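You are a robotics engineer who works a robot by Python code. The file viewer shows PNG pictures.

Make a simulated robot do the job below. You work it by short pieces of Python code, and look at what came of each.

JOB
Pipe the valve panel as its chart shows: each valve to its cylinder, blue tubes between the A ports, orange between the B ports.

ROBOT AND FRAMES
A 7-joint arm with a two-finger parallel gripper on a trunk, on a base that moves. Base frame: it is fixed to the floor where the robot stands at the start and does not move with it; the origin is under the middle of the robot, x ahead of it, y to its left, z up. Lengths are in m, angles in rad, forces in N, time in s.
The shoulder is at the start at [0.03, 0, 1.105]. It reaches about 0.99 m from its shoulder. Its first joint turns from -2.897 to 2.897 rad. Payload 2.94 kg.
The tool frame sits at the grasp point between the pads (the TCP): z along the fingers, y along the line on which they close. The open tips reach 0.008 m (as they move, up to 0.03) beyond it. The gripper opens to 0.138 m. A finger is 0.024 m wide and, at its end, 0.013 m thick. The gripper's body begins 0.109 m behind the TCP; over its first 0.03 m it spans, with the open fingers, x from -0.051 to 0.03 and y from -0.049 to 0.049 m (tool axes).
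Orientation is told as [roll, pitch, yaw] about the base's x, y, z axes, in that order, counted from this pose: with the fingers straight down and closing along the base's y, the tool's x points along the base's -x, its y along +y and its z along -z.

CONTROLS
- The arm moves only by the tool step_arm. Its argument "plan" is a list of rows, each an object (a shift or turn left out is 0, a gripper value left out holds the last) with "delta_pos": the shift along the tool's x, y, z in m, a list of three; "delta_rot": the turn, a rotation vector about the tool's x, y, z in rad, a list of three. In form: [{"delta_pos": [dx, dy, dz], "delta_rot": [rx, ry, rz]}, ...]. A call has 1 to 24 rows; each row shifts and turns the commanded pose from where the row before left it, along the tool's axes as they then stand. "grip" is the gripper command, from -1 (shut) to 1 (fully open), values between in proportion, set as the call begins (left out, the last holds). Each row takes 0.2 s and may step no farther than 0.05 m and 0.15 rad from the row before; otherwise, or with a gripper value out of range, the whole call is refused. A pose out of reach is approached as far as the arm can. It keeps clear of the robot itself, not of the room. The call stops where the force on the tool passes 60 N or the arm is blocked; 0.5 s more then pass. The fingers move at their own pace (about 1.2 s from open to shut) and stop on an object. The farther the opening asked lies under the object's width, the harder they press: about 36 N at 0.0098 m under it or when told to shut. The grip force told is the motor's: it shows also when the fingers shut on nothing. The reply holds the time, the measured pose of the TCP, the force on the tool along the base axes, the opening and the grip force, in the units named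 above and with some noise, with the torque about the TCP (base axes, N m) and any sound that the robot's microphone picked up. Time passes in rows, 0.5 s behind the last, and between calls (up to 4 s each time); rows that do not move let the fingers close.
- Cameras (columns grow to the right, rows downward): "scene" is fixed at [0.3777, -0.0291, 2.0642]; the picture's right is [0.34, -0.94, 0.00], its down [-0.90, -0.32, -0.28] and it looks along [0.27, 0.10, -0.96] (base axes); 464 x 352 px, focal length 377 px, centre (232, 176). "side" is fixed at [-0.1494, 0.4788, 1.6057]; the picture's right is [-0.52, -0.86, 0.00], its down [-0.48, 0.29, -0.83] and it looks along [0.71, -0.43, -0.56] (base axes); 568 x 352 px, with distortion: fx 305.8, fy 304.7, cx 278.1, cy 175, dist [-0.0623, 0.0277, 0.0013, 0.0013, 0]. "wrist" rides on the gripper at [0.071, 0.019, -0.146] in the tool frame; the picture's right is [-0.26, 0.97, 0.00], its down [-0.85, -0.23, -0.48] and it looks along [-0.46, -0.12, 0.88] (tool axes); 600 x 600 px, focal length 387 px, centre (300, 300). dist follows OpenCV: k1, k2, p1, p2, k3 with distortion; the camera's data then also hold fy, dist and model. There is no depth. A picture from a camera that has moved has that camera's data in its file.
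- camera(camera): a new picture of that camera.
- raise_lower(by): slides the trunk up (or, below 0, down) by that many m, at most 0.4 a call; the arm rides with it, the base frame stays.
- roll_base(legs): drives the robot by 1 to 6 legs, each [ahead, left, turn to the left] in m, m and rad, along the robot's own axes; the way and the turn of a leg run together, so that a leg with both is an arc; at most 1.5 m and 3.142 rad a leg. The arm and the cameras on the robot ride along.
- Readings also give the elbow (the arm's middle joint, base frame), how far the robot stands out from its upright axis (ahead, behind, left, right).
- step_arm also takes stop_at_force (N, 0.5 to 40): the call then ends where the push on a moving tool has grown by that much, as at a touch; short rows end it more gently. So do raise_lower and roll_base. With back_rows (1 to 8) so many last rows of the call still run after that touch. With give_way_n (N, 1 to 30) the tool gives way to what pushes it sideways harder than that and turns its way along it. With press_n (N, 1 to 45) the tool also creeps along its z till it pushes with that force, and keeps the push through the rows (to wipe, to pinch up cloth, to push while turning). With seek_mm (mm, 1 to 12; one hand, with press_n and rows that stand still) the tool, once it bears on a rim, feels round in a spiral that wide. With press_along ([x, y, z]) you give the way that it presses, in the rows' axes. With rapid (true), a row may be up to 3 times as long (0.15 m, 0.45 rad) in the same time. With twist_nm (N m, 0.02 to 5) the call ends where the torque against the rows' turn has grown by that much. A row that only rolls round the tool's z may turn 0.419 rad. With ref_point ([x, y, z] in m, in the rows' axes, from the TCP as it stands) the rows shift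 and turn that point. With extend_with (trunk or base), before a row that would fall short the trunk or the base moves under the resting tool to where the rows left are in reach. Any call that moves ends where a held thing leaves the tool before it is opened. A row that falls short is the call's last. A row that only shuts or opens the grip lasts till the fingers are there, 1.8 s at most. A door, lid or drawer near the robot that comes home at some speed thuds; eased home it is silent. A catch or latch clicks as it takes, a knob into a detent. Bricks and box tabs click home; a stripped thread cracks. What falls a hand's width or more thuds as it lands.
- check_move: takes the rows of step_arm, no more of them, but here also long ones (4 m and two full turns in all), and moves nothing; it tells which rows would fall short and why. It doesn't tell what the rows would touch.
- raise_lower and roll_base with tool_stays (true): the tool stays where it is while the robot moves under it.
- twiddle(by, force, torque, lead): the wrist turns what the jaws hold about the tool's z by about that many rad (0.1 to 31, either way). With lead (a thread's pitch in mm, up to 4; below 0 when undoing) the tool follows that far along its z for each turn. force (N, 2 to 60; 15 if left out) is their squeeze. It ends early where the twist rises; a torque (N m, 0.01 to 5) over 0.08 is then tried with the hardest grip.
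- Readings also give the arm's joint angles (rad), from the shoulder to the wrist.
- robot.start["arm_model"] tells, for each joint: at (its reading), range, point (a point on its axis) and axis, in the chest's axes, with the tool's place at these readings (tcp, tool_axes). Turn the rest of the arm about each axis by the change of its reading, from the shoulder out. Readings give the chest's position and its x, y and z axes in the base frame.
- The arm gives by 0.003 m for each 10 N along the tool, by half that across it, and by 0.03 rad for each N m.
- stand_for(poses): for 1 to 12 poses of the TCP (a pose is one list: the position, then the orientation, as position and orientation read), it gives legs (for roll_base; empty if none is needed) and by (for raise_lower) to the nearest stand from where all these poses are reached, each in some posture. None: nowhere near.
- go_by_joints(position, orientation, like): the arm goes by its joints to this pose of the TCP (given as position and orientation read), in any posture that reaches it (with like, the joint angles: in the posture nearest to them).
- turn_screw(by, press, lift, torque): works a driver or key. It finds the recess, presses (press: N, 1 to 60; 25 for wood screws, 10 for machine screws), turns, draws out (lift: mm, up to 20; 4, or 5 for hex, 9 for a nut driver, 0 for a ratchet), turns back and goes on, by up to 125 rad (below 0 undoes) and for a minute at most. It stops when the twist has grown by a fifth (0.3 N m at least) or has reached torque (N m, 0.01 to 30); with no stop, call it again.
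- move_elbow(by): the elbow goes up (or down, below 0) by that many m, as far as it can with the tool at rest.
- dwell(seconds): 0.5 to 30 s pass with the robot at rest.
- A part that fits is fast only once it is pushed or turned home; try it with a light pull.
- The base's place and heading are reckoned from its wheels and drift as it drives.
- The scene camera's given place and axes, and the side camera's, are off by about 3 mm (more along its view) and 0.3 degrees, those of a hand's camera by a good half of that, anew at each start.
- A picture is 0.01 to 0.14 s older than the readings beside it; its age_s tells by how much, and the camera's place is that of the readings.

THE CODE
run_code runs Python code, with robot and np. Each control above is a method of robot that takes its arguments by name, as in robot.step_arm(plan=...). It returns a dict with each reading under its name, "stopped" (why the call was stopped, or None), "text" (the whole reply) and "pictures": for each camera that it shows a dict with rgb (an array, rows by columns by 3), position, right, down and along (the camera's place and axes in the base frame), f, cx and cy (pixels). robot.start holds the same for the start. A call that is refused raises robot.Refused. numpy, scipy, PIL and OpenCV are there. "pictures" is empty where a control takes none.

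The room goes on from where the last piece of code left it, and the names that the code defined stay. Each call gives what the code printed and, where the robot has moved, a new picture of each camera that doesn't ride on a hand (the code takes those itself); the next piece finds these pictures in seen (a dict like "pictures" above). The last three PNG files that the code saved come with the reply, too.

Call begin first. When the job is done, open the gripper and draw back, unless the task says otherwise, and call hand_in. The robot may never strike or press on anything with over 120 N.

Request:
begin()

```text
The code runs in /workdir/runs/start0.
time: 0.0
position: [0.3803, -0.2034, 1.3087]
orientation: [0.0, 0.0, 0.001]
ft_force: [0.1, -0.2, -1.3]
ft_torque: [0.0, 0.02, 0.02]
grip_width: 0.1379
grasp_force: 0.1
joint angles: [0.351, 0.12, -0.206, 1.192, 0.026, 1.831, -0.548]
elbow: [0.1001, -0.0319, 1.4573]
trunk travel left (down, up): [-0.325, 0.129]
robot x, y, heading: [-0.0029, -0.0003, -0.003]
stands out: [0.432, 0.283, 0.283, 0.297]
chest position: [0.0008, 0.0001, 1.1054]
chest axes: [[1.0, 0.0, 0.0], [0.0, 1.0, 0.0], [0.0, 0.0, 1.0]]
at 0 s; pictures: scene, side
```

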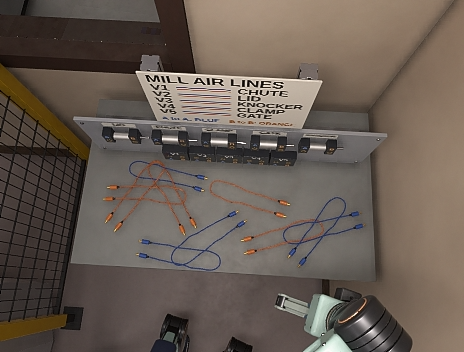

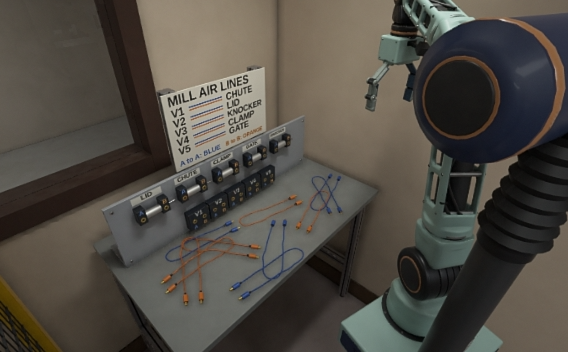

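```python
from PIL import Image
import cv2, json
print(robot.start.keys())
for k,v in robot.start.items():
    if k not in('pictures',): print(k, v)
for n,p in robot.start['pictures'].items():
    print(n,{k:v for k,v in p.items() if k!='rgb'})
    Image.fromarray(p['rgb']).resize((p['rgb'].shape[1]*3,p['rgb'].shape[0]*3),Image.LANCZOS).save(n+'.png')
r=robot.camera(camera='wrist')
p=r['pictures']['wrist']
print({k:v for k,v in p.items() if k!='rgb'})
Image.fromarray(p['rgb']).save('w.png')
```

```text
dict_keys(['stopped', 'text', 'time', 'position', 'orientation', 'ft_force', 'ft_torque', 'grip_width', 'grasp_force', 'joint angles', 'elbow', 'trunk travel left (down, up)', 'robot x, y, heading', 'stands out', 'chest position', 'chest axes', 'pictures', 'arm_model'])
stopped None
text time: 0.0
position: [0.3803, -0.2034, 1.3087]
orientation: [0.0, 0.0, 0.001]
ft_force: [0.1, -0.2, -1.3]
ft_torque: [0.0, 0.02, 0.02]
grip_width: 0.1379
grasp_force: 0.1
joint angles: [0.351, 0.12, -0.206, 1.192, 0.026, 1.831, -0.548]
elbow: [0.1001, -0.0319, 1.4573]
trunk travel left (down, up): [-0.325, 0.129]
robot x, y, heading: [-0.0029, -0.0003, -0.003]
stands out: [0.432, 0.283, 0.283, 0.297]
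chest position: [0.0008, 0.0001, 1.1054]
chest axes: [[1.0, 0.0, 0.0], [0.0, 1.0, 0.0], [0.0, 0.0, 1.0]]
time 0.0
position [0.3803, -0.2034, 1.3087]
orientation [0.0, 0.0, 0.001]
ft_force [0.1, -0.2, -1.3]
ft_torque [0.0, 0.02, 0.02]
grip_width 0.1379
grasp_force 0.1
joint angles [0.351, 0.12, -0.206, 1.192, 0.026, 1.831, -0.548]
elbow [0.1001, -0.0319, 1.4573]
trunk travel left (down, up) [-0.325, 0.129]
robot x, y, heading [-0.0029, -0.0003, -0.003]
stands out [0.432, 0.283, 0.283, 0.297]
chest position [0.0008, 0.0001, 1.1054]
chest axes [[1.0, 0.0, 0.0], [0.0, 1.0, 0.0], [0.0, 0.0, 1.0]]
arm_model {'at': [0.35011, 0.12095, -0.20525, 1.19223, 0.02531, 1.83085, -0.54751], 'range': [[-2.86234, 2.86234], [-1.46608, 2.05949], [-2.56563, 2.56563], [0.03491, 2.56563], [-2.86234, 2.86234], [-2.00713, 2.00713], [-3.00197, 3.00197]], 'point': [[0.03, 0.0, -0.14], [0.03, 0.0, 0.0], [0.0423, -0.0045, 0.1072], [0.0997, -0.0329, 0.3533], [0.185, -0.0839, 0.4152], [0.3814, -0.2036, 0.4763], [0.3814, -0.2036, 0.4063]], 'axis': [[0.0, 0.0, -1.0], [0.343, 0.9393, 0.0], [0.1134, -0.0414, 0.9927], [0.5259, 0.8502, -0.0246], [0.8252, -0.5029, 0.257], [0.5204, 0.8539, -0.0001], [-0.0001, 0.0, -1.0]], 'slides': [False, False, False, False, False, False, False], 'tcp': [0.3814, -0.2036, 0.2043], 'tool_axes': [[-1.0, -0.0001, 0.0001], [-0.0001, 1.0, 0.0], [-0.0001, 0.0, -1.0]]}
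scene {'position': array([ 0.3777, -0.0291,  2.0642]), 'right': array([ 0.3387, -0.9409,  0.    ]), 'down': array([-0.9023, -0.3248, -0.2834]), 'along': array([ 0.2667,  0.096 , -0.959 ]), 'f': 377.2, 'cx': 232.0, 'cy': 176.0, 'age_s': 0.03}
wrist {'position': array([ 0.3103, -0.1833,  1.4555]), 'right': array([ 0.2599,  0.9656, -0.    ]), 'down': array([ 0.8493, -0.2286,  0.4758]), 'along': array([ 0.4594, -0.1237, -0.8795]), 'f': 386.8, 'cx': 300.0, 'cy': 300.0, 'age_s': 0.027}
side {'position': array([-0.1494,  0.4788,  1.6057]), 'right': array([-0.5159, -0.8567,  0.    ]), 'down': array([-0.4795,  0.2887, -0.8287]), 'along': array([ 0.7099, -0.4275, -0.5597]), 'f': 305.8, 'cx': 278.1, 'cy': 175.0, 'fy': 304.7, 'dist': array([-0.0623,  0.0277,  0.0013,  0.0013,  0.    ]), 'model': 'radial', 'age_s': 0.029}
{'position': array([ 0.3103, -0.1833,  1.4555]), 'right': array([ 0.2599,  0.9656, -0.    ]), 'down': array([ 0.8493, -0.2286,  0.4758]), 'along': array([ 0.4594, -0.1237, -0.8795]), 'f': 386.8, 'cx': 300.0, 'cy': 300.0, 'age_s': 0.027}
at 0 s; pictures: wrist.png, side.png, w.png
```

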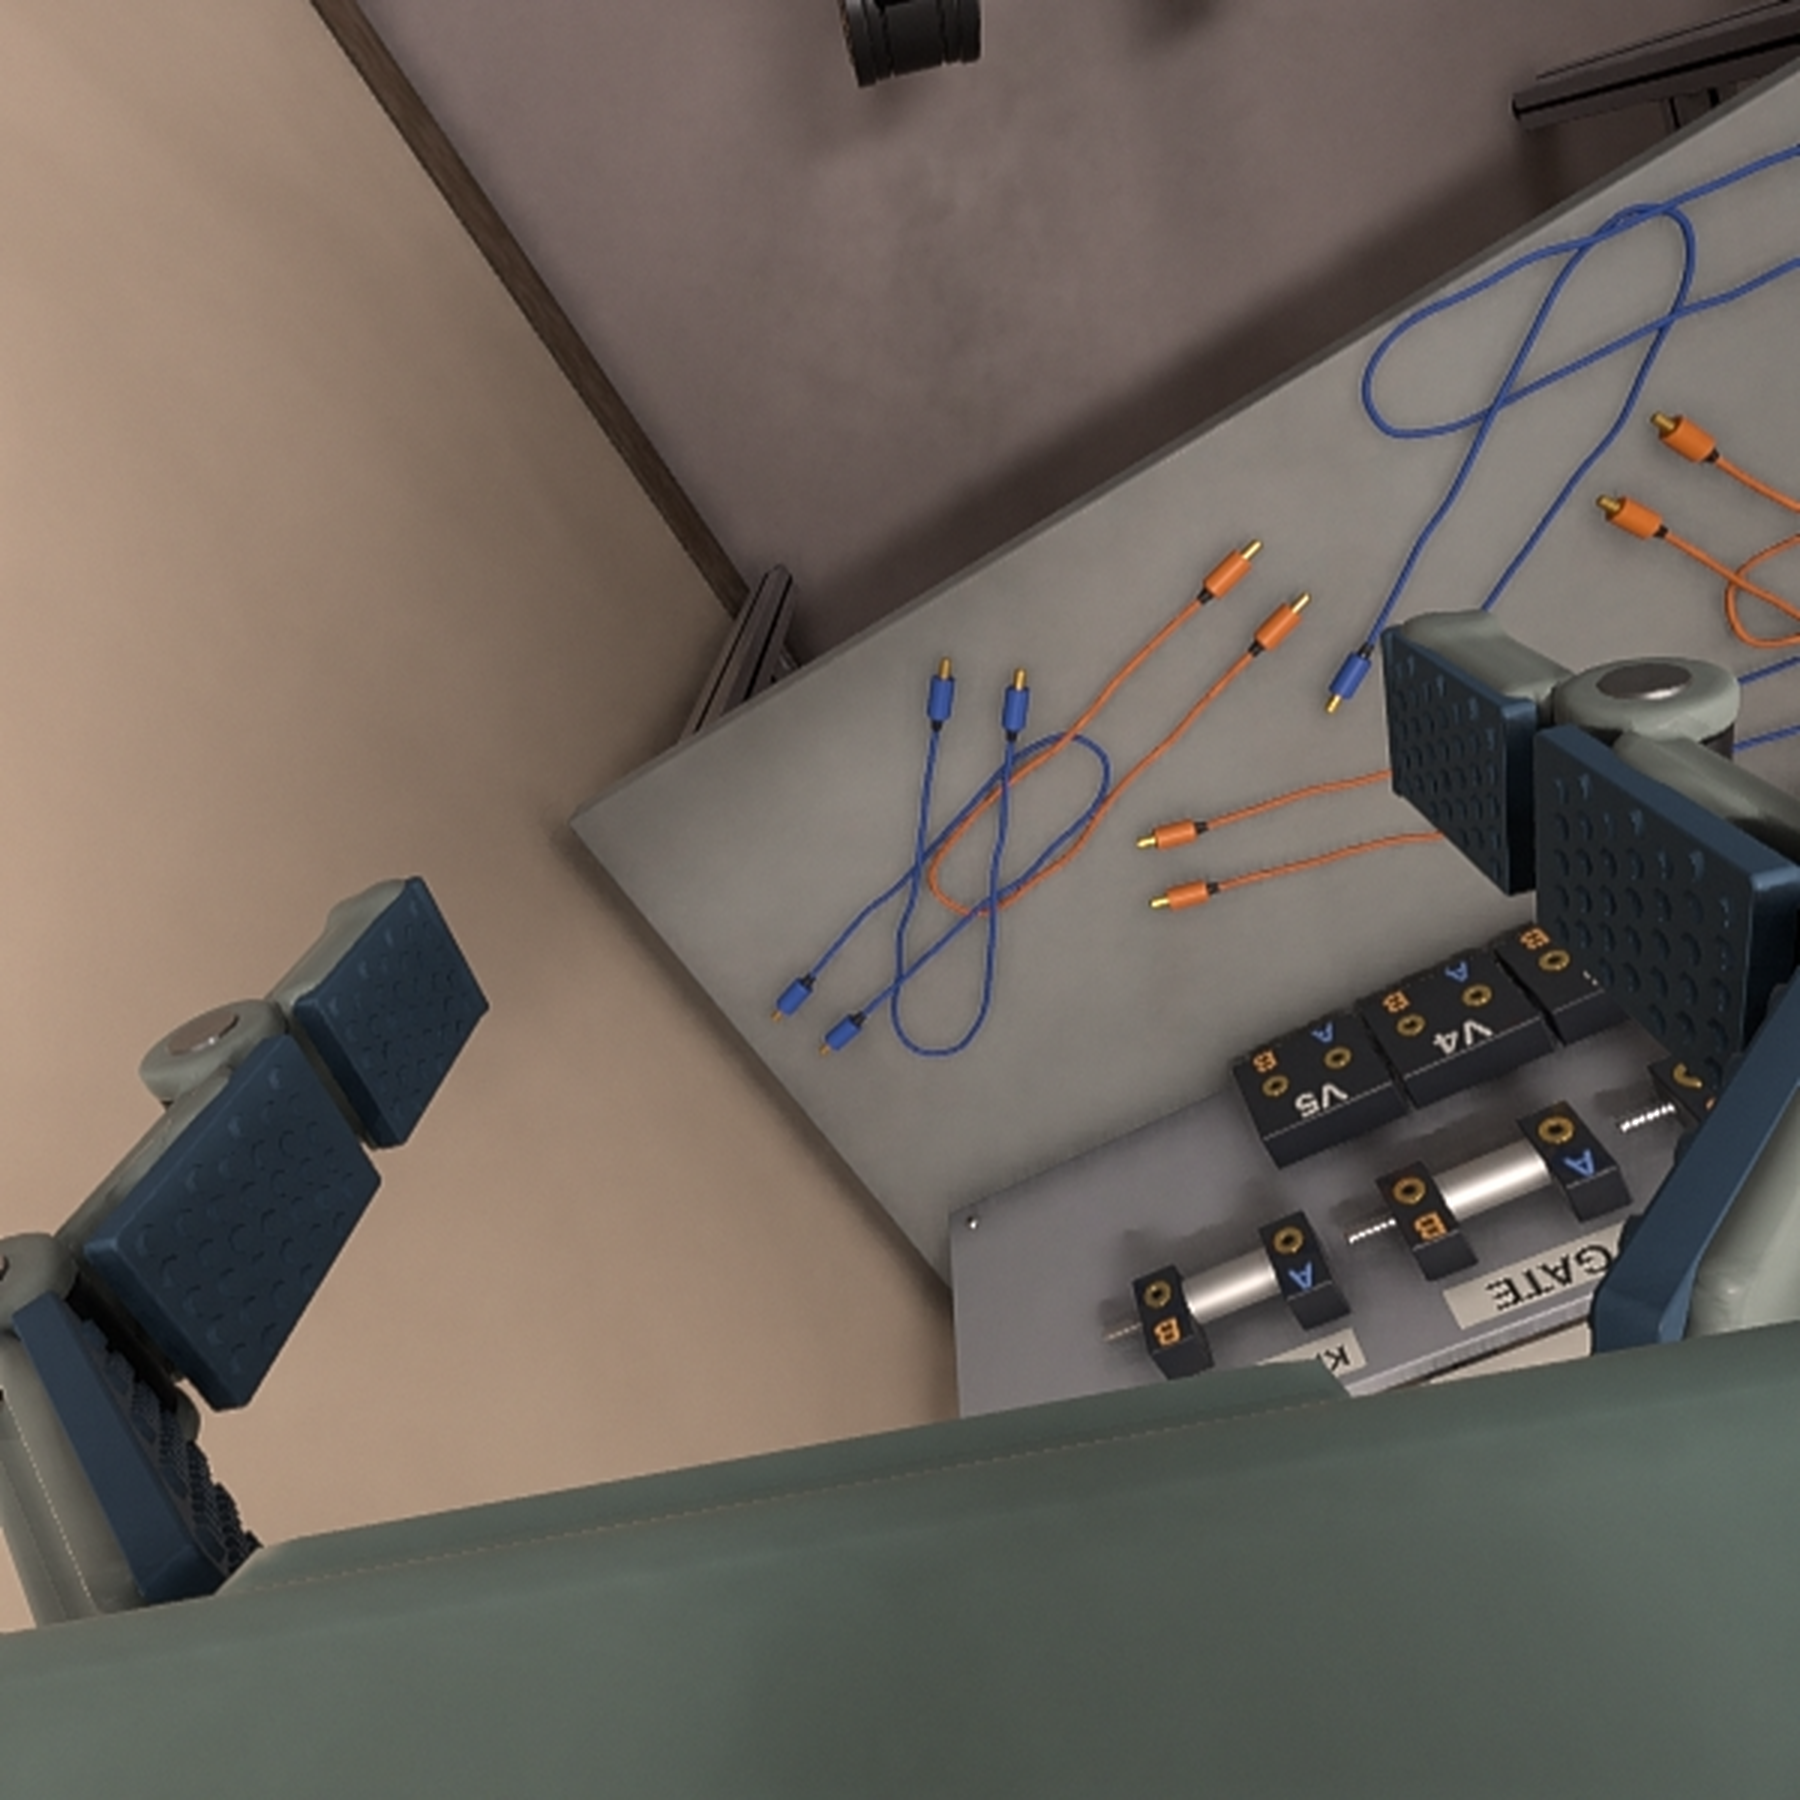

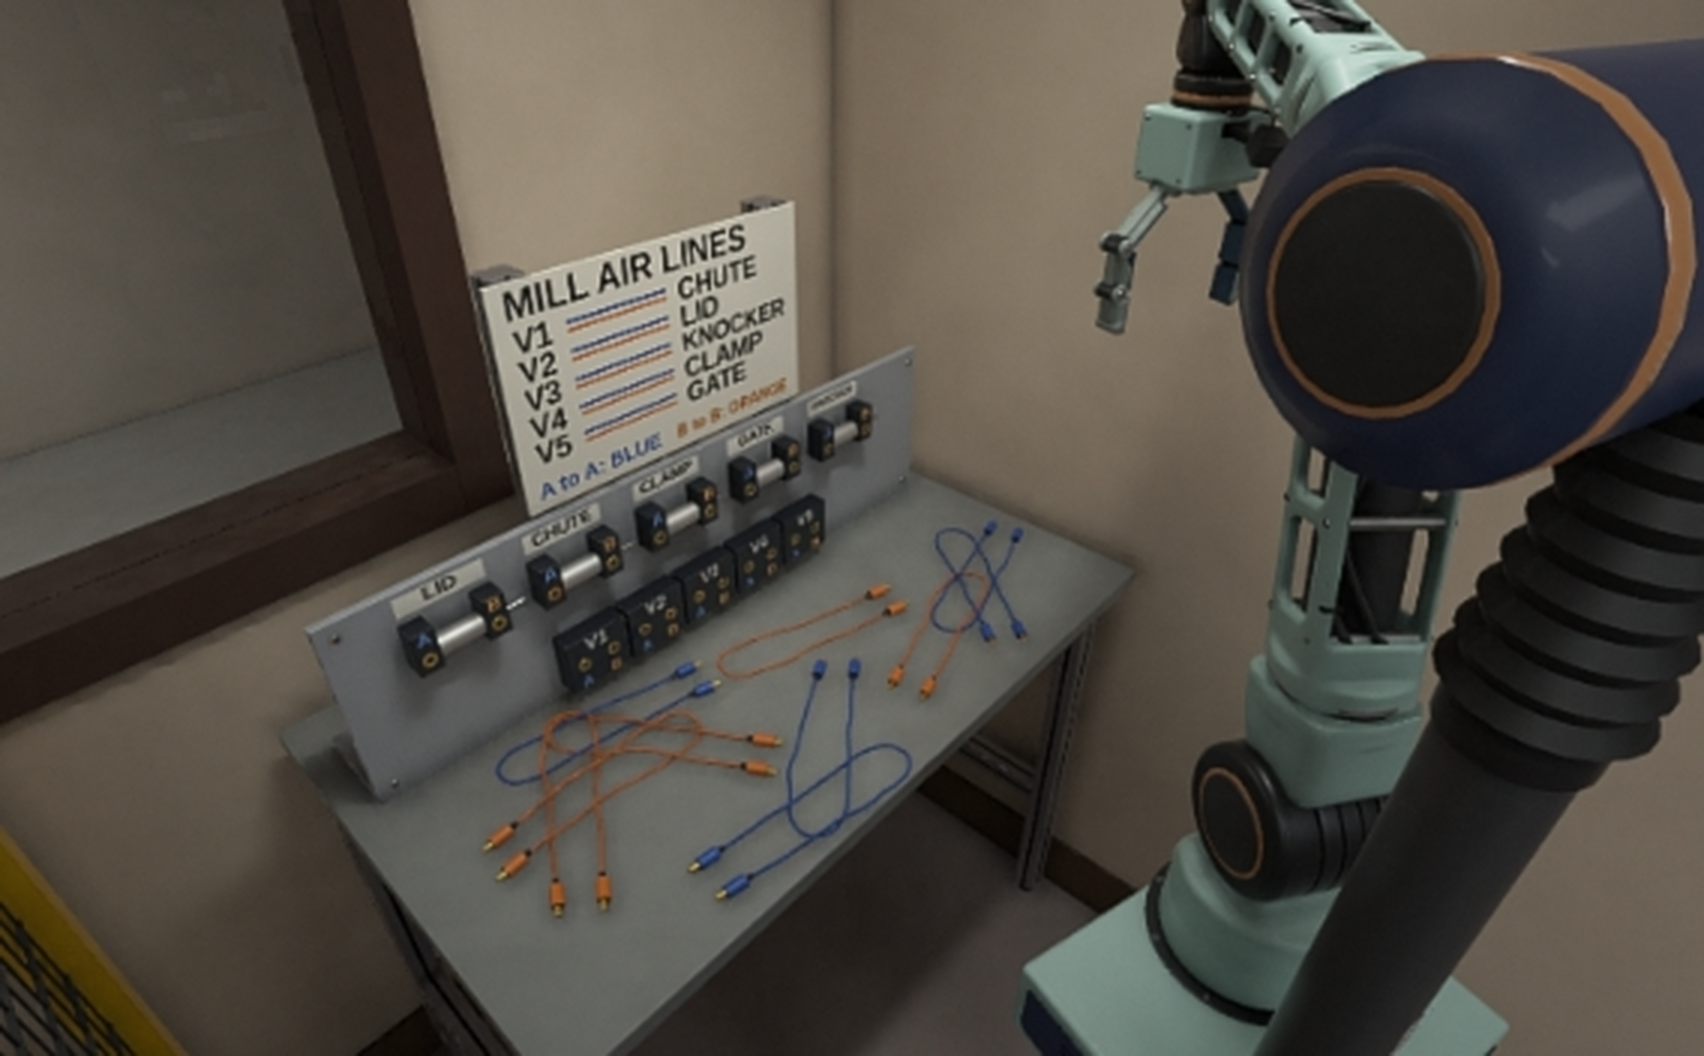

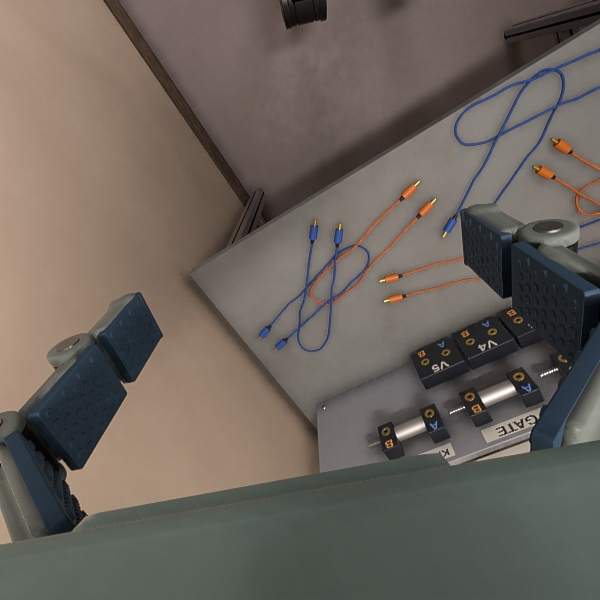

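View /workdir/runs/start0/scene.png

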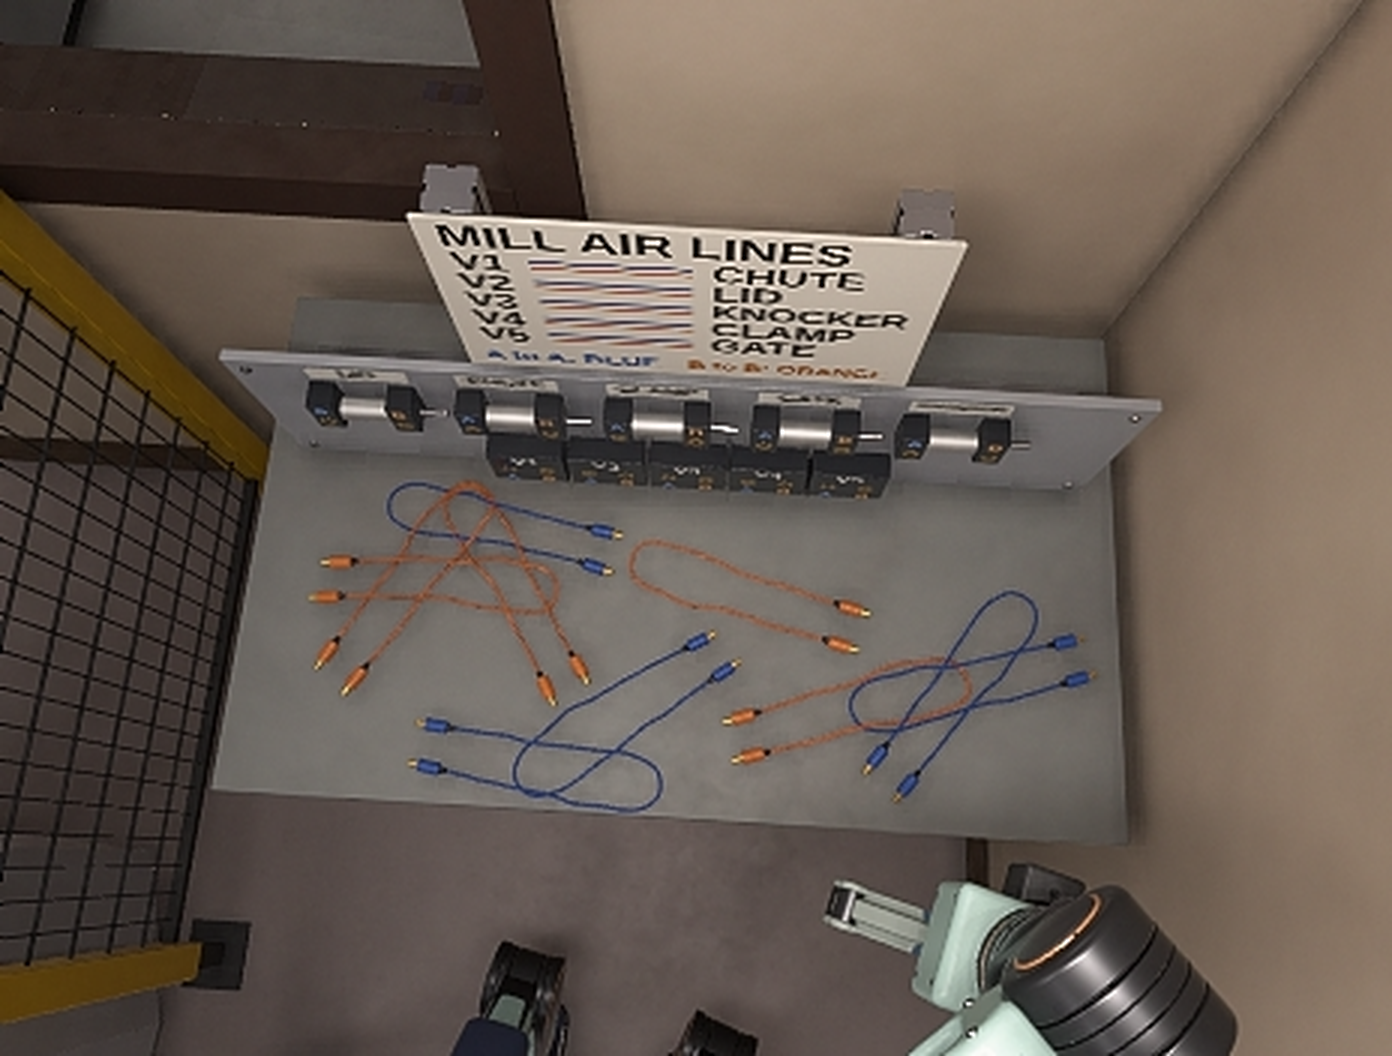

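```python
src = r'''
import numpy as np, cv2
from PIL import Image, ImageDraw
from scipy.spatial.transform import Rotation as Rot
np.set_printoptions(precision=4, suppress=True, linewidth=160)
R0=np.diag([-1.,1.,-1.])
def ori2R(o): return Rot.from_euler('xyz',o).as_matrix()@R0
def R2ori(R): return Rot.from_matrix(R@R0.T).as_euler('xyz')
def unit(v):
    v=np.array(v,float); return v/np.linalg.norm(v)
def ray(p,uv):
    u,v=uv
    if 'dist' in p:
        K=np.array([[p['f'],0,p['cx']],[0,p['fy'],p['cy']],[0,0,1.]])
        x,y=cv2.undistortPoints(np.array([[[u,v]]],float),K,np.array(p['dist'],float))[0,0]
    else:
        x=(u-p['cx'])/p['f']; y=(v-p['cy'])/p['f']
    d=np.array(p['along'])+x*np.array(p['right'])+y*np.array(p['down'])
    return np.array(p['position'],float),unit(d)
def proj(p,X):
    X=np.atleast_2d(np.array(X,float))-np.array(p['position'])
    c=np.stack([X@np.array(p['right']),X@np.array(p['down']),X@np.array(p['along'])],1)
    if 'dist' in p:
        K=np.array([[p['f'],0,p['cx']],[0,p['fy'],p['cy']],[0,0,1.]])
        o=cv2.projectPoints(c,np.zeros(3),np.zeros(3),K,np.array(p['dist'],float))[0][:,0]
    else:
        o=np.stack([p['cx']+p['f']*c[:,0]/c[:,2],p['cy']+p['f']*c[:,1]/c[:,2]],1)
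    return o if len(o)>1 else o[0]
def tri(obs):
    A=np.zeros((3,3));b=np.zeros(3)
    rs=[ray(p,uv) for p,uv in obs]
    for o,d in rs:
        M=np.eye(3)-np.outer(d,d);A+=M;b+=M@o
    X=np.linalg.solve(A,b)
    return X,np.array([np.linalg.norm(np.cross(X-o,d)) for o,d in rs])
def onplane(p,uv,P0,n):
    o,d=ray(p,uv); return o+d*((np.array(P0)-o)@n)/(d@n)
def onz(p,uv,z): return onplane(p,uv,[0,0,z],np.array([0,0,1.]))
'''
open('/workdir/h.py','w').write(src); exec(src)
S=robot.start['pictures']
sc,sd,wr=S['scene'],S['side'],S['wrist']
def t3(u,v): return ((u+.5)/3-.5,(v+.5)/3-.5)
pts={'table FR':[(sc,t3(1127,842)),(sd,t3(1135,570)),(wr,t3(572,822))],
'panel TL':[(sc,t3(221,357)),(sd,t3(306,631))],
'panel TR':[(sc,t3(1161,406)),(sd,t3(913,347))],
'screw BR':[(sc,t3(1068,485)),(sd,t3(905,479)),(wr,t3(972,1221))],
'screw BL':[(sc,t3(314,443)),(sd,t3(394,783))],
'screw TL':[(sc,t3(246,370)),(sd,t3(335,639))],
'screw TR':[(sc,t3(1135,419)),(sd,t3(908,362))],
'chart TL':[(sc,t3(408,215)),(sd,t3(482,291))],
'chart TR':[(sc,t3(967,243)),(sd,t3(793,203))],
'oplug':[(sc,t3(851,607)),(sd,t3(877,592)),(wr,t3(1189,894))],
'oplug2':[(sc,t3(740,716)),(sd,t3(897,674)),(wr,t3(1279,626))],
'KN B':[(sd,t3(865,422)),(wr,t3(1158,1294))],
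'KN A':[(sd,t3(829,446)),(wr,t3(1288,1241))],
'V5 B':[(sd,t3(814,529)),(wr,t3(1274,1085))],
}
for k,o in pts.items(): print(k,*tri(o))
```

```text
table FR [ 0.5526 -0.4617  0.7917] [0.0042 0.002  0.0034]
panel TL [0.6687 0.5734 1.0449] [0.0003 0.0003]
panel TR [ 0.9308 -0.3104  1.0426] [0.0017 0.0017]
screw BR [ 0.9181 -0.2943  0.8149] [0.0039 0.0049 0.0017]
screw BL [0.6709 0.5543 0.8156] [0.0014 0.0014]
screw TL [0.6694 0.5537 1.026 ] [0.0007 0.0007]
screw TR [ 0.9181 -0.2937  1.0258] [0.0011 0.0011]
chart TL [0.7458 0.3348 1.31  ] [0.0013 0.0013]
chart TR [ 0.8658 -0.0697  1.31  ] [0.0015 0.0015]
oplug [ 0.698  -0.0984  0.8009] [0.0033 0.0017 0.0034]
oplug2 [ 0.5372 -0.0229  0.8082] [0.004  0.0019 0.0031]
KN B [ 0.8462 -0.1737  0.982 ] [0.0038 0.0038]
KN A [ 0.8253 -0.0981  0.9767] [0.0005 0.0005]
V5 B [ 0.8225 -0.0697  0.8472] [0.0003 0.0003]
at 0 s; pictures: none, as the robot has not moved
```

```python
import time
src2 = r'''
PY=0.285
Nn=np.array([np.cos(PY),np.sin(PY),0]); Uu=np.array([np.sin(PY),-np.cos(PY),0]); Zz=np.array([0,0,1.])
def W(u,n,z): return u*Uu+n*Nn+z*Zz
def P(X):
    X=np.array(X); return np.stack([X@Uu,X@Nn,X@Zz],-1)
class St: pass
st=St(); st.last=None
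def upd(r):
    st.last=r; st.p=np.array(r['position']); st.R=ori2R(r['orientation']); st.q=np.array(r['joint angles']); return r
def brief(r=None):
    r=r or st.last
    extra=[l for l in r['text'].split('\n') if not l.split(':')[0] in ('time','position','orientation','ft_force','ft_torque','grip_width','grasp_force','joint angles','elbow','trunk travel left (down, up)','robot x, y, heading','stands out','chest position','chest axes')]
    print('t',r['time'],'P',P(r['position']),'ori',r['orientation'],'F',P(r['ft_force']).round(1),'w',r['grip_width'],'gf',r['grasp_force'],'q',r['joint angles'],'stop',r['stopped'],extra)
def toolR(heading,tilt,flip=False):
    # heading: world angle of the horizontal way the fingers lean to; tilt: from straight down; camera behind (flip: ahead)
    h=np.array([np.cos(heading),np.sin(heading),0])
    z=np.sin(tilt)*h-np.cos(tilt)*Zz
    y=np.cross(Zz,h)
    if flip: y=-y
    return np.stack([np.cross(y,z),y,z],1)
def rows_between(p0,R0_,p1,R1,dp=0.04,dr=0.12,nmin=1):
    rv=Rot.from_matrix(R0_.T@R1).as_rotvec()
    n=int(max(nmin,np.ceil(np.linalg.norm(p1-p0)/dp),np.ceil(np.linalg.norm(rv)/dr)))
    rows=[];R=R0_
    for i in range(n):
        rows.append({'delta_pos':(R.T@((p1-p0)/n)).tolist(),'delta_rot':(rv/n).tolist()})
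        R=R@Rot.from_rotvec(rv/n).as_matrix()
    return rows
def wpic():
    r=robot.camera(camera='wrist'); p=r['pictures']['wrist']
    if 'position' in r: upd(r)
    p['tp']=st.p.copy(); p['tR']=st.R.copy()
    return p
def save(p,name,s=1.5,box=None):
    im=Image.fromarray(p['rgb'] if isinstance(p,dict) else p)
    if box is not None: im=im.crop(box)
    im=im.resize((int(im.width*s),int(im.height*s)),Image.LANCZOS); im.save(name+'.png')
'''
open('/workdir/h2.py','w').write(src2); exec(src2)
upd(robot.start)
rows=rows_between(st.p,st.R,W(0.1,0.55,1.2),toolR(PY,0))
print(len(rows))
print(robot.check_move(plan=rows)['text'])
r=upd(robot.step_arm(plan=rows)); print(r['text']); print(r['pictures'].keys())
print(W(0.1,0.55,1.2))
r=robot.camera(camera='wrist'); print(r.keys(), r['text'])
p=wpic(); save(p,'w',2)
```

```text
9
every row is in reach
time: 2.3
position: [0.5597, 0.0587, 1.2013]
orientation: [0.0, 0.004, 0.282]
ft_force: [0.5, 1.1, -0.7]
ft_torque: [0.01, -0.01, -0.01]
grip_width: 0.1379
grasp_force: 0.0
joint angles: [-0.079, 0.45, 0.058, 1.047, -0.026, 1.649, -0.152]
elbow: [0.2156, 0.0204, 1.4139]
joints allow a turn about the tool's z of: [3.316, -2.967]
trunk travel left (down, up): [-0.325, 0.129]
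robot x, y, heading: [-0.0029, -0.0003, -0.003]
stands out: [0.614, 0.283, 0.283, 0.283]
chest position: [0.0008, -0.0001, 1.1054]
chest axes: [[1.0, 0.0, 0.0], [0.0, 1.0, 0.0002], [0.0, -0.0002, 1.0]]
dict_keys([])
[0.5559 0.0587 1.2   ]
dict_keys(['stopped', 'text', 'taken', 'pictures']) taken
at 2 s; pictures: scene, side, w.png
```

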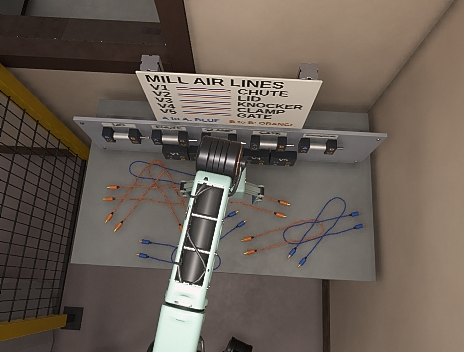

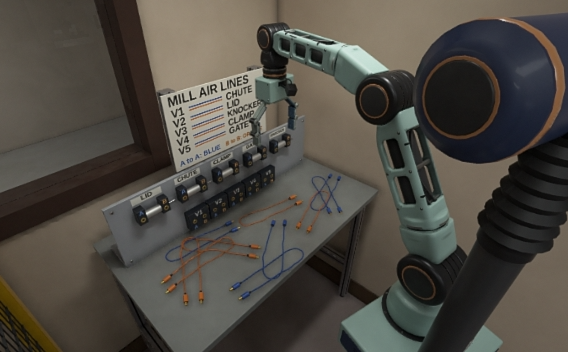

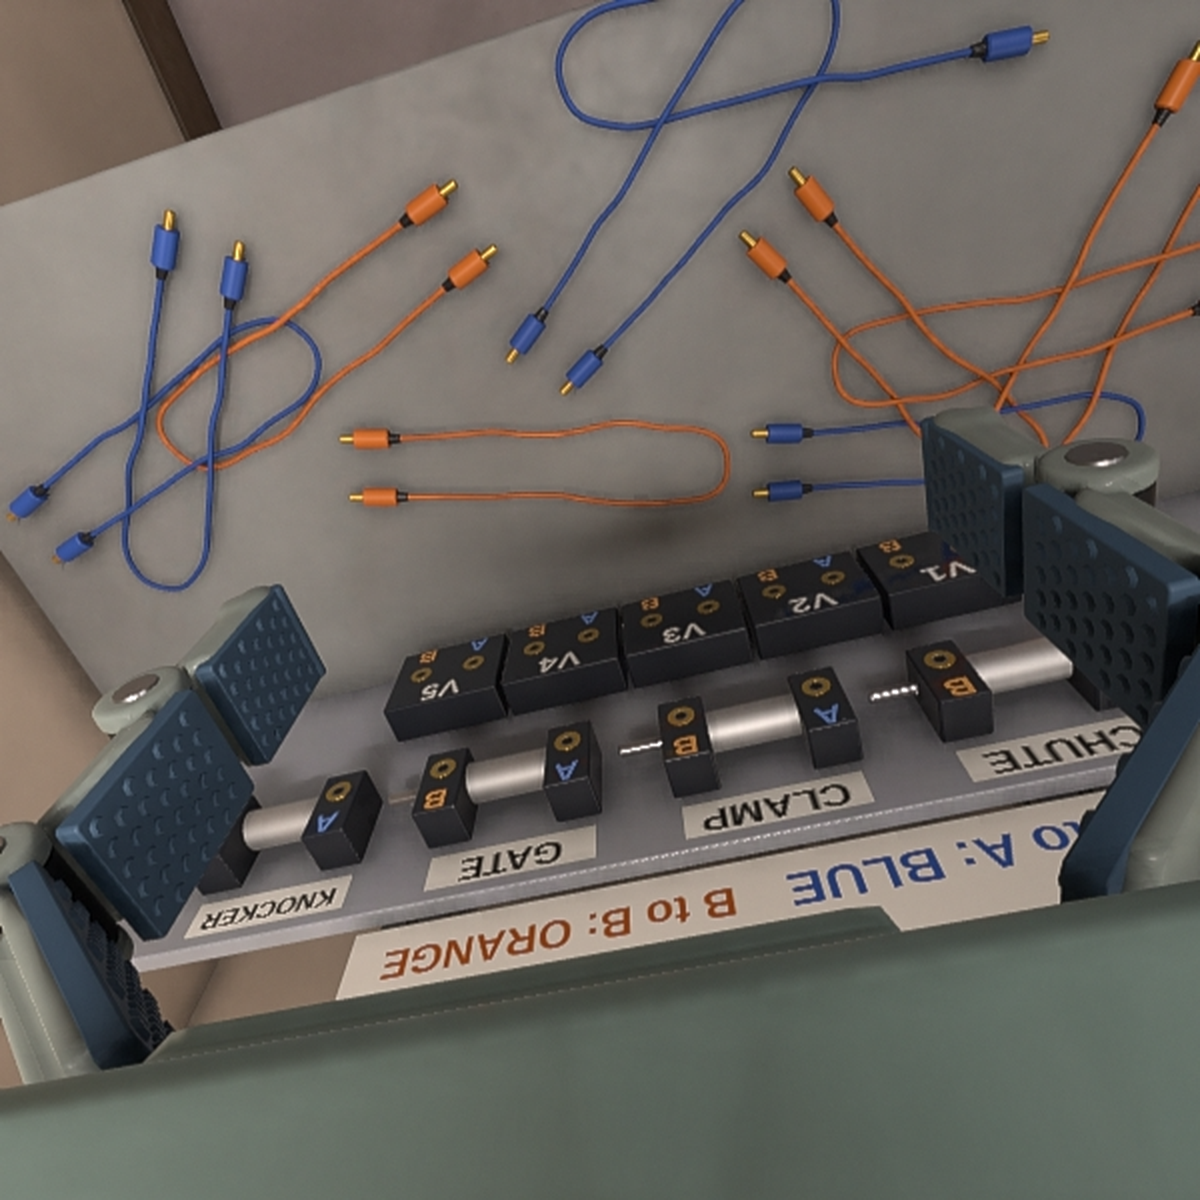

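```python
for i in range(4):
    r=upd(robot.dwell(seconds=0.5)); print(r['time'],r['position'],r['orientation'],r['ft_force'],r['joint angles'],r['robot x, y, heading'], r['chest position'])
p=wpic(); print({k:v for k,v in p.items() if k!='rgb'})
print(st.R.T@(p['position']-st.p), st.R.T@p['right'],st.R.T@p['down'],st.R.T@p['along'])
ims=[]
for g in (-0.5,-0.8,-1):
    r=upd(robot.step_arm(plan=[{}],grip=g)); brief()
    p=wpic(); ims.append(p['rgb'])
save(np.hstack(ims),'w',1)
sd2=robot.camera(camera='side')['pictures']['side']; save(sd2,'s',6,(230,50,330,160))
```

```text
2.8 [0.5594, 0.0585, 1.2015] [0.002, 0.002, 0.28] [0.0, 0.1, -0.3] [-0.075, 0.447, 0.058, 1.052, -0.023, 1.644, -0.154] [-0.0029, -0.0003, -0.003] [0.0008, 0.0001, 1.1054]
3.3 [0.5595, 0.0584, 1.2015] [0.002, 0.002, 0.28] [-1.2, -0.7, 0.5] [-0.075, 0.447, 0.058, 1.052, -0.023, 1.644, -0.154] [-0.0029, -0.0003, -0.003] [0.0008, 0.0001, 1.1054]
3.8 [0.5595, 0.0584, 1.2016] [0.002, 0.002, 0.28] [0.3, 0.3, -0.1] [-0.075, 0.447, 0.058, 1.052, -0.023, 1.644, -0.154] [-0.0029, -0.0003, -0.003] [0.0008, 0.0001, 1.1054]
4.3 [0.5595, 0.0584, 1.2015] [0.002, 0.002, 0.28] [-0.3, 0.1, -0.6] [-0.075, 0.447, 0.058, 1.052, -0.023, 1.644, -0.154] [-0.0029, -0.0003, -0.003] [0.0008, 0.0001, 1.1054]
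{'position': array([0.4858, 0.0579, 1.3479]), 'right': array([-0.0148,  0.9999,  0.0029]), 'down': array([0.8798, 0.0116, 0.4752]), 'along': array([ 0.4751,  0.0096, -0.8798]), 'f': 386.8, 'cx': 300.0, 'cy': 300.0, 'age_s': 0.05, 'tp': array([0.5595, 0.0584, 1.2015]), 'tR': array([[-0.9611, -0.2764, -0.0025],
       [-0.2764,  0.9611,  0.0014],
       [ 0.002 ,  0.002 , -1.    ]])}
[ 0.0713  0.0202 -0.1462] [-0.2621  0.9651 -0.0015] [-0.8478 -0.231  -0.4774] [-0.461  -0.1238  0.8786]
t 5.5 P [0.1012 0.5533 1.2015] ori [0.002, 0.002, 0.28] F [-0.   0.6 -0.3] w 0.0342 gf 0.0 q [-0.075, 0.447, 0.058, 1.052, -0.023, 1.644, -0.154] stop None ['mean force: [0.03, 0.11, 0.28]', "joints allow a turn about the tool's z of: [3.316, -2.967]"]
t 6.1 P [0.1012 0.5533 1.2015] ori [0.002, 0.002, 0.28] F [-0.3  1.3 -0.1] w 0.014 gf 0.0 q [-0.075, 0.447, 0.058, 1.052, -0.023, 1.644, -0.154] stop None ['mean force: [0.21, 0.17, 0.24]', "joints allow a turn about the tool's z of: [3.316, -2.967]"]
t 6.7 P [0.1012 0.5533 1.2015] ori [0.002, 0.002, 0.28] F [ 1.6 -0.3  0.1] w 0.0 gf 26.9 q [-0.075, 0.447, 0.058, 1.052, -0.023, 1.644, -0.154] stop None ['mean force: [0.06, -0.1, 0.41]', "joints allow a turn about the tool's z of: [3.316, -2.967]"]
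at 7 s; pictures: scene, side, w.png, s.png
```

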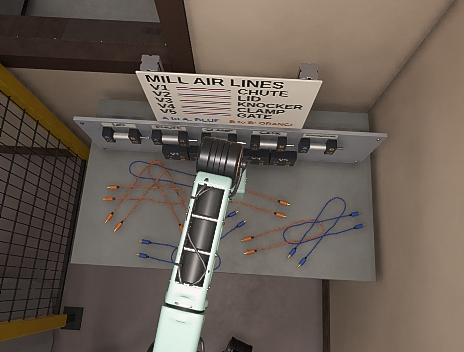

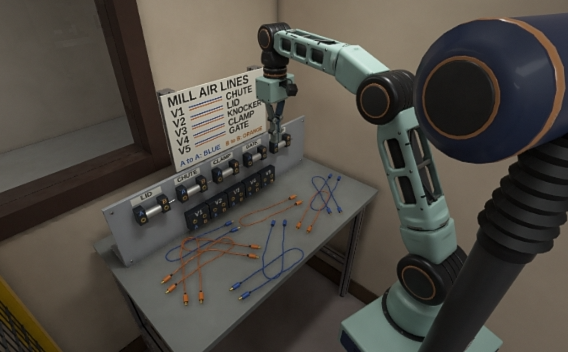

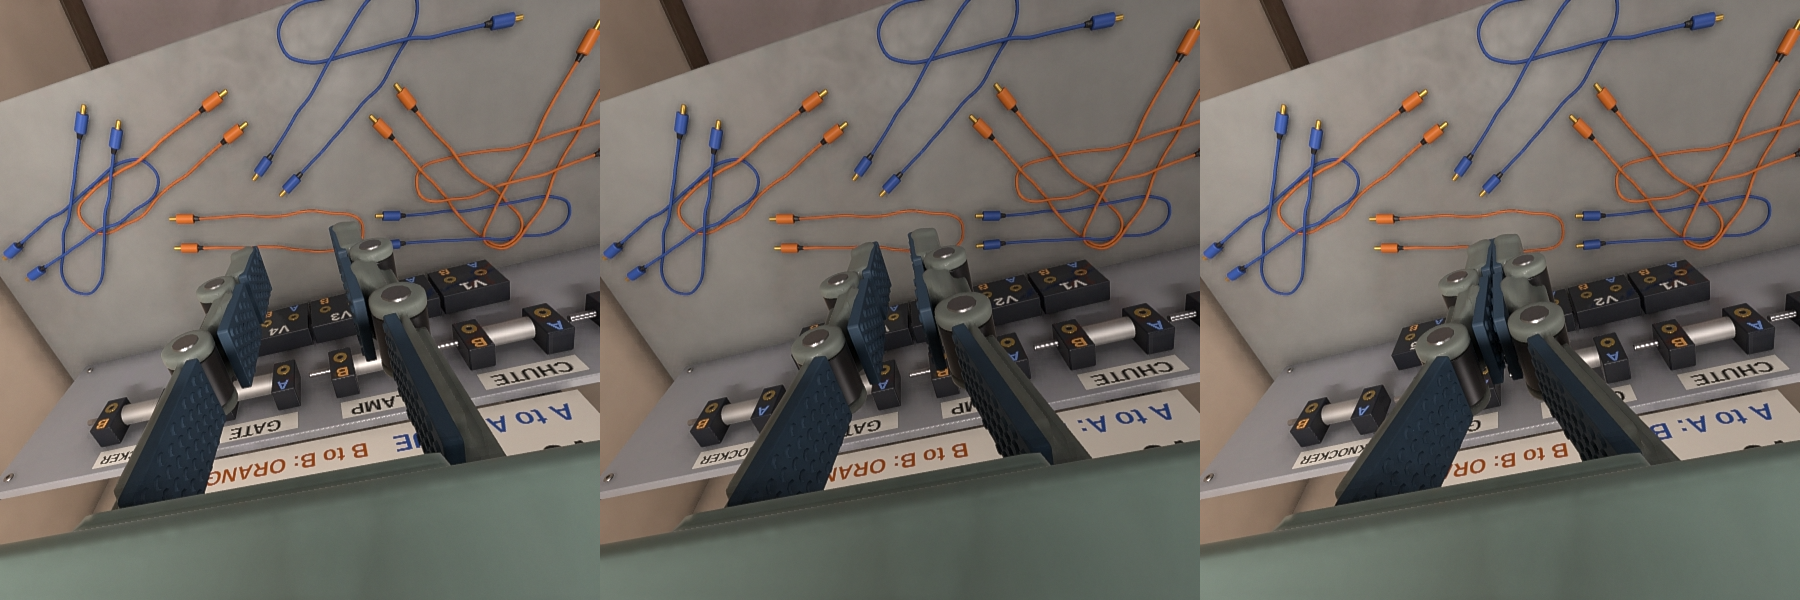

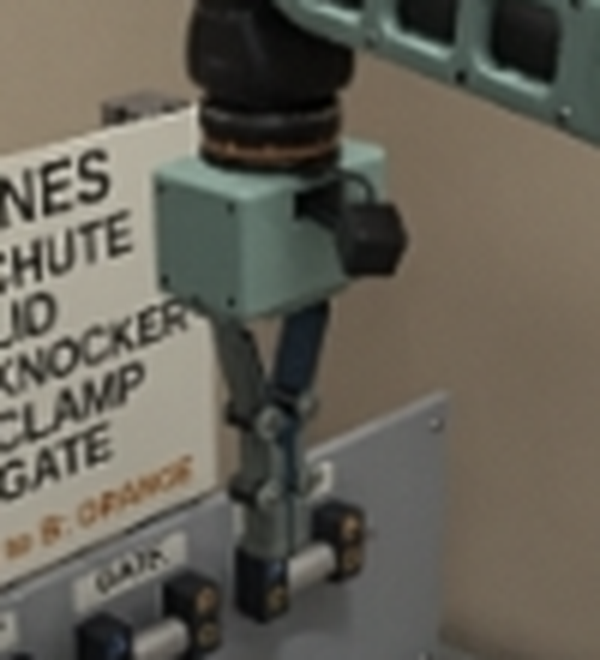

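```python
src3 = r'''
def run_rows(rows,**kw):
    r=None
    for i in range(0,len(rows),24):
        r=upd(robot.step_arm(plan=rows[i:i+24],**kw))
        if r['stopped']: print('STOPPED',r['stopped']); brief(r); break
    return r
def perr(p,R): return p-st.p, Rot.from_matrix(R@st.R.T).as_rotvec()
def goto(p,R=None,dp=0.04,dr=0.12,fix=1,tol=0.0004,**kw):
    p=np.array(p,float); R=st.R.copy() if R is None else R
    r=run_rows(rows_between(st.p,st.R,p,R,dp,dr)+[{}],**kw)
    for i in range(fix):
        if r['stopped']: break
        e,a=perr(p,R)
        if np.linalg.norm(e)<tol and np.linalg.norm(a)<0.003: break
        if np.linalg.norm(e)>0.02 or np.linalg.norm(a)>0.06: print('FAR OFF',e,a); brief(); break
        r=run_rows(rows_between(st.p,st.R,p,R,dp,dr)+[{}])
    return r
def gw(w): return float(np.clip(w/0.069-1,-1,1))
def setgrip(w): return upd(robot.step_arm(plan=[{}],grip=gw(w)))
'''
open('/workdir/h3.py','w').write(src3); exec(src3)
setgrip(0.138)
views=[]
tp=W(0.1,0.58,1.02);tR=toolR(PY,0.8)
print(robot.check_move(plan=rows_between(st.p,st.R,tp,tR))['text'])
goto(tp,tR,fix=0); brief(); print(perr(tp,tR))
for i in range(3):
    goto(tp,tR,fix=0); print(perr(tp,tR))
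p=wpic(); views.append(p); save(p,'w',2)
```

```text
every row is in reach
t 10.5 P [0.1001 0.5784 1.0197] ori [-0.005, -0.804, 0.29] F [-1.4  0.1  0.1] w 0.1379 gf 0.1 q [0.824, 0.347, 0.965, 2.208, 0.897, -0.098, -1.218] stop None ["joints allow a turn about the tool's z of: [5.411, -4.014]"]
(array([0.0015, 0.0005, 0.0003]), array([ 0.0022,  0.0048, -0.0014]))
(array([-0.0002,  0.0024,  0.0001]), array([ 0.0007, -0.005 , -0.0037]))
(array([ 0.0001, -0.0036, -0.0007]), array([ 0.0003, -0.001 , -0.004 ]))
(array([ 0.0002,  0.0014, -0.0003]), array([-0.0014,  0.0048,  0.007 ]))
at 13 s; pictures: scene, side, w.png
```

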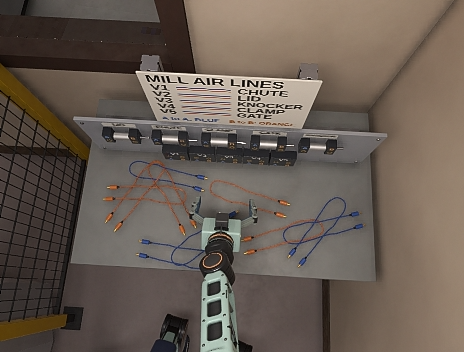

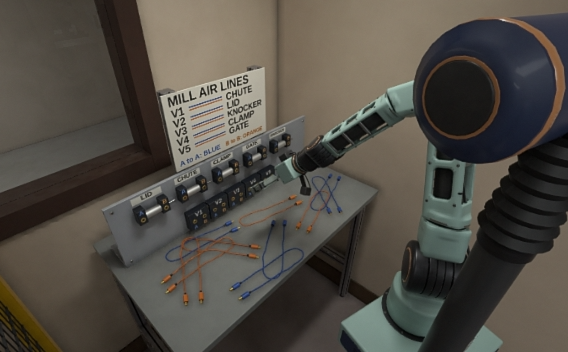

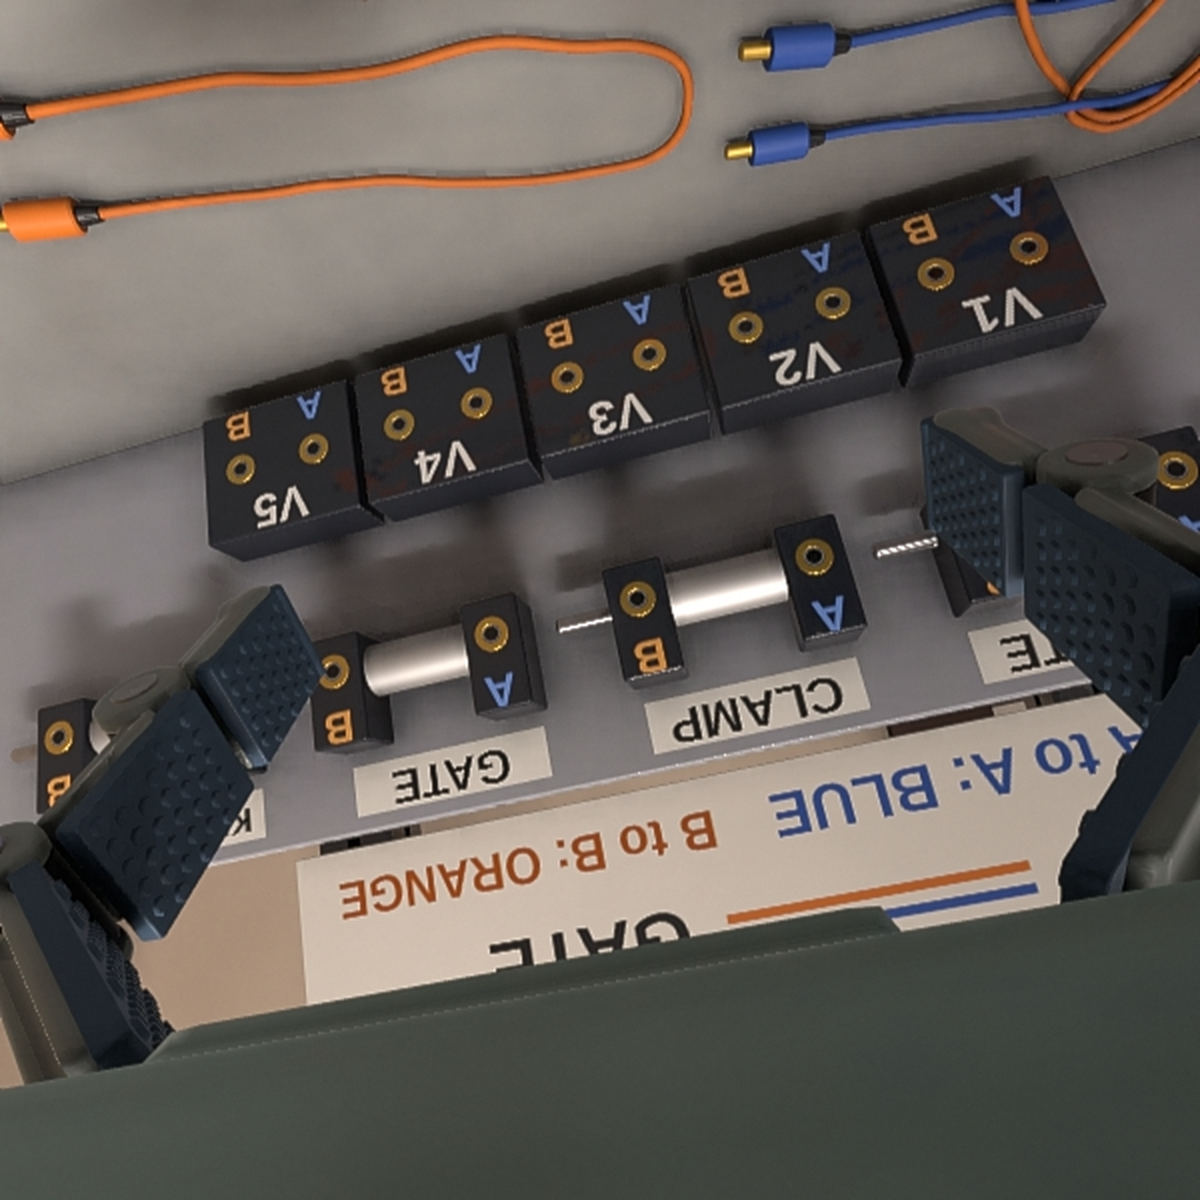

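```python
def sh(d,hold=1,**kw):
    return upd(robot.step_arm(plan=[{'delta_pos':(st.R.T@np.array(d)).tolist()}]+[{}]*hold,**kw))
p0=st.p.copy();R0_=st.R.copy()
def rep(tag): print(tag,(P(st.p-p0)*1000).round(1),(P(Rot.from_matrix(st.R@R0_.T).as_rotvec())*1000).round(0),st.q,st.last['time'])
upd(robot.dwell(seconds=2)); rep('dwell')
upd(robot.step_arm(plan=[{}]*3)); rep('zero')
upd(robot.step_arm(plan=[{}]*3)); rep('zero')
for d in ([1,0,0],[1,0,0],[1,0,0],[-1,0,0],[-1,0,0],[-1,0,0],[0,0,1],[0,0,1],[0,0,-1],[0,0,-1],[0,2,0],[0,2,0],[0,-4,0]):
    sh(W(*d)/1000); rep(d)
upd(robot.dwell(seconds=2)); rep('dwell')
```

```text
dwell [0.1 0.1 0.1] [0. 0. 0.] [ 0.822  0.349  0.969  2.21   0.894 -0.106 -1.208] 14.6
zero [0.1 0.1 0.1] [0. 0. 0.] [ 0.822  0.349  0.969  2.21   0.894 -0.106 -1.208] 15.2
zero [0.1 0.1 0.1] [0. 0. 0.] [ 0.822  0.349  0.969  2.21   0.894 -0.106 -1.208] 15.9
[1, 0, 0] [-0.4 -0.7 -2.7] [ 1. -1.  3.] [ 0.826  0.354  0.97   2.21   0.888 -0.108 -1.208] 16.4
[1, 0, 0] [-0.2  0.2 -1.8] [ 1. -1.  3.] [ 0.827  0.354  0.97   2.208  0.888 -0.106 -1.21 ] 16.9
[1, 0, 0] [ 3.2 -0.  -1.4] [1. 1. 2.] [ 0.829  0.356  0.969  2.206  0.887 -0.105 -1.21 ] 17.4
[-1, 0, 0] [ 1.5  0.1 -1.2] [1. 1. 2.] [ 0.827  0.354  0.969  2.208  0.887 -0.106 -1.208] 17.9
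[-1, 0, 0] [ 1.5 -0.  -1.2] [1. 1. 2.] [ 0.827  0.354  0.969  2.208  0.887 -0.106 -1.208] 18.4
[-1, 0, 0] [-0.4  0.5 -1.8] [2. 1. 3.] [ 0.826  0.358  0.972  2.21   0.885 -0.112 -1.206] 18.9
[0, 0, 1] [-1.3  2.5 -1.3] [2. 1. 2.] [ 0.815  0.351  0.962  2.206  0.894 -0.106 -1.208] 19.5
[0, 0, 1] [-1.3 -0.3  1. ] [ 2. -0.  1.] [ 0.82   0.346  0.965  2.208  0.892 -0.103 -1.206] 20.1
[0, 0, -1] [-0.8 -0.3 -1.1] [ 1. -0.  3.] [ 0.822  0.349  0.969  2.21   0.888 -0.106 -1.204] 20.5
[0, 0, -1] [-1.6 -0.1 -1.8] [ 1. -0.  3.] [ 0.824  0.354  0.97   2.211  0.887 -0.11  -1.204] 21.0
[0, 2, 0] [-1.3  3.2 -1. ] [2. 1. 3.] [ 0.812  0.356  0.956  2.203  0.89  -0.106 -1.208] 21.5
[0, 2, 0] [-1.3  3.2 -1.4] [ 2. -0.  2.] [ 0.799  0.356  0.946  2.199  0.894 -0.106 -1.21 ] 22.2
[0, -4, 0] [ 0.6  1.  -0.8] [ 2. -0.  2.] [ 0.831  0.354  0.976  2.211  0.88  -0.11  -1.201] 22.7
dwell [ 0.7  0.8 -0.8] [ 2. -0.  1.] [ 0.831  0.354  0.974  2.211  0.881 -0.108 -1.201] 24.7
at 25 s; pictures: scene, side
```

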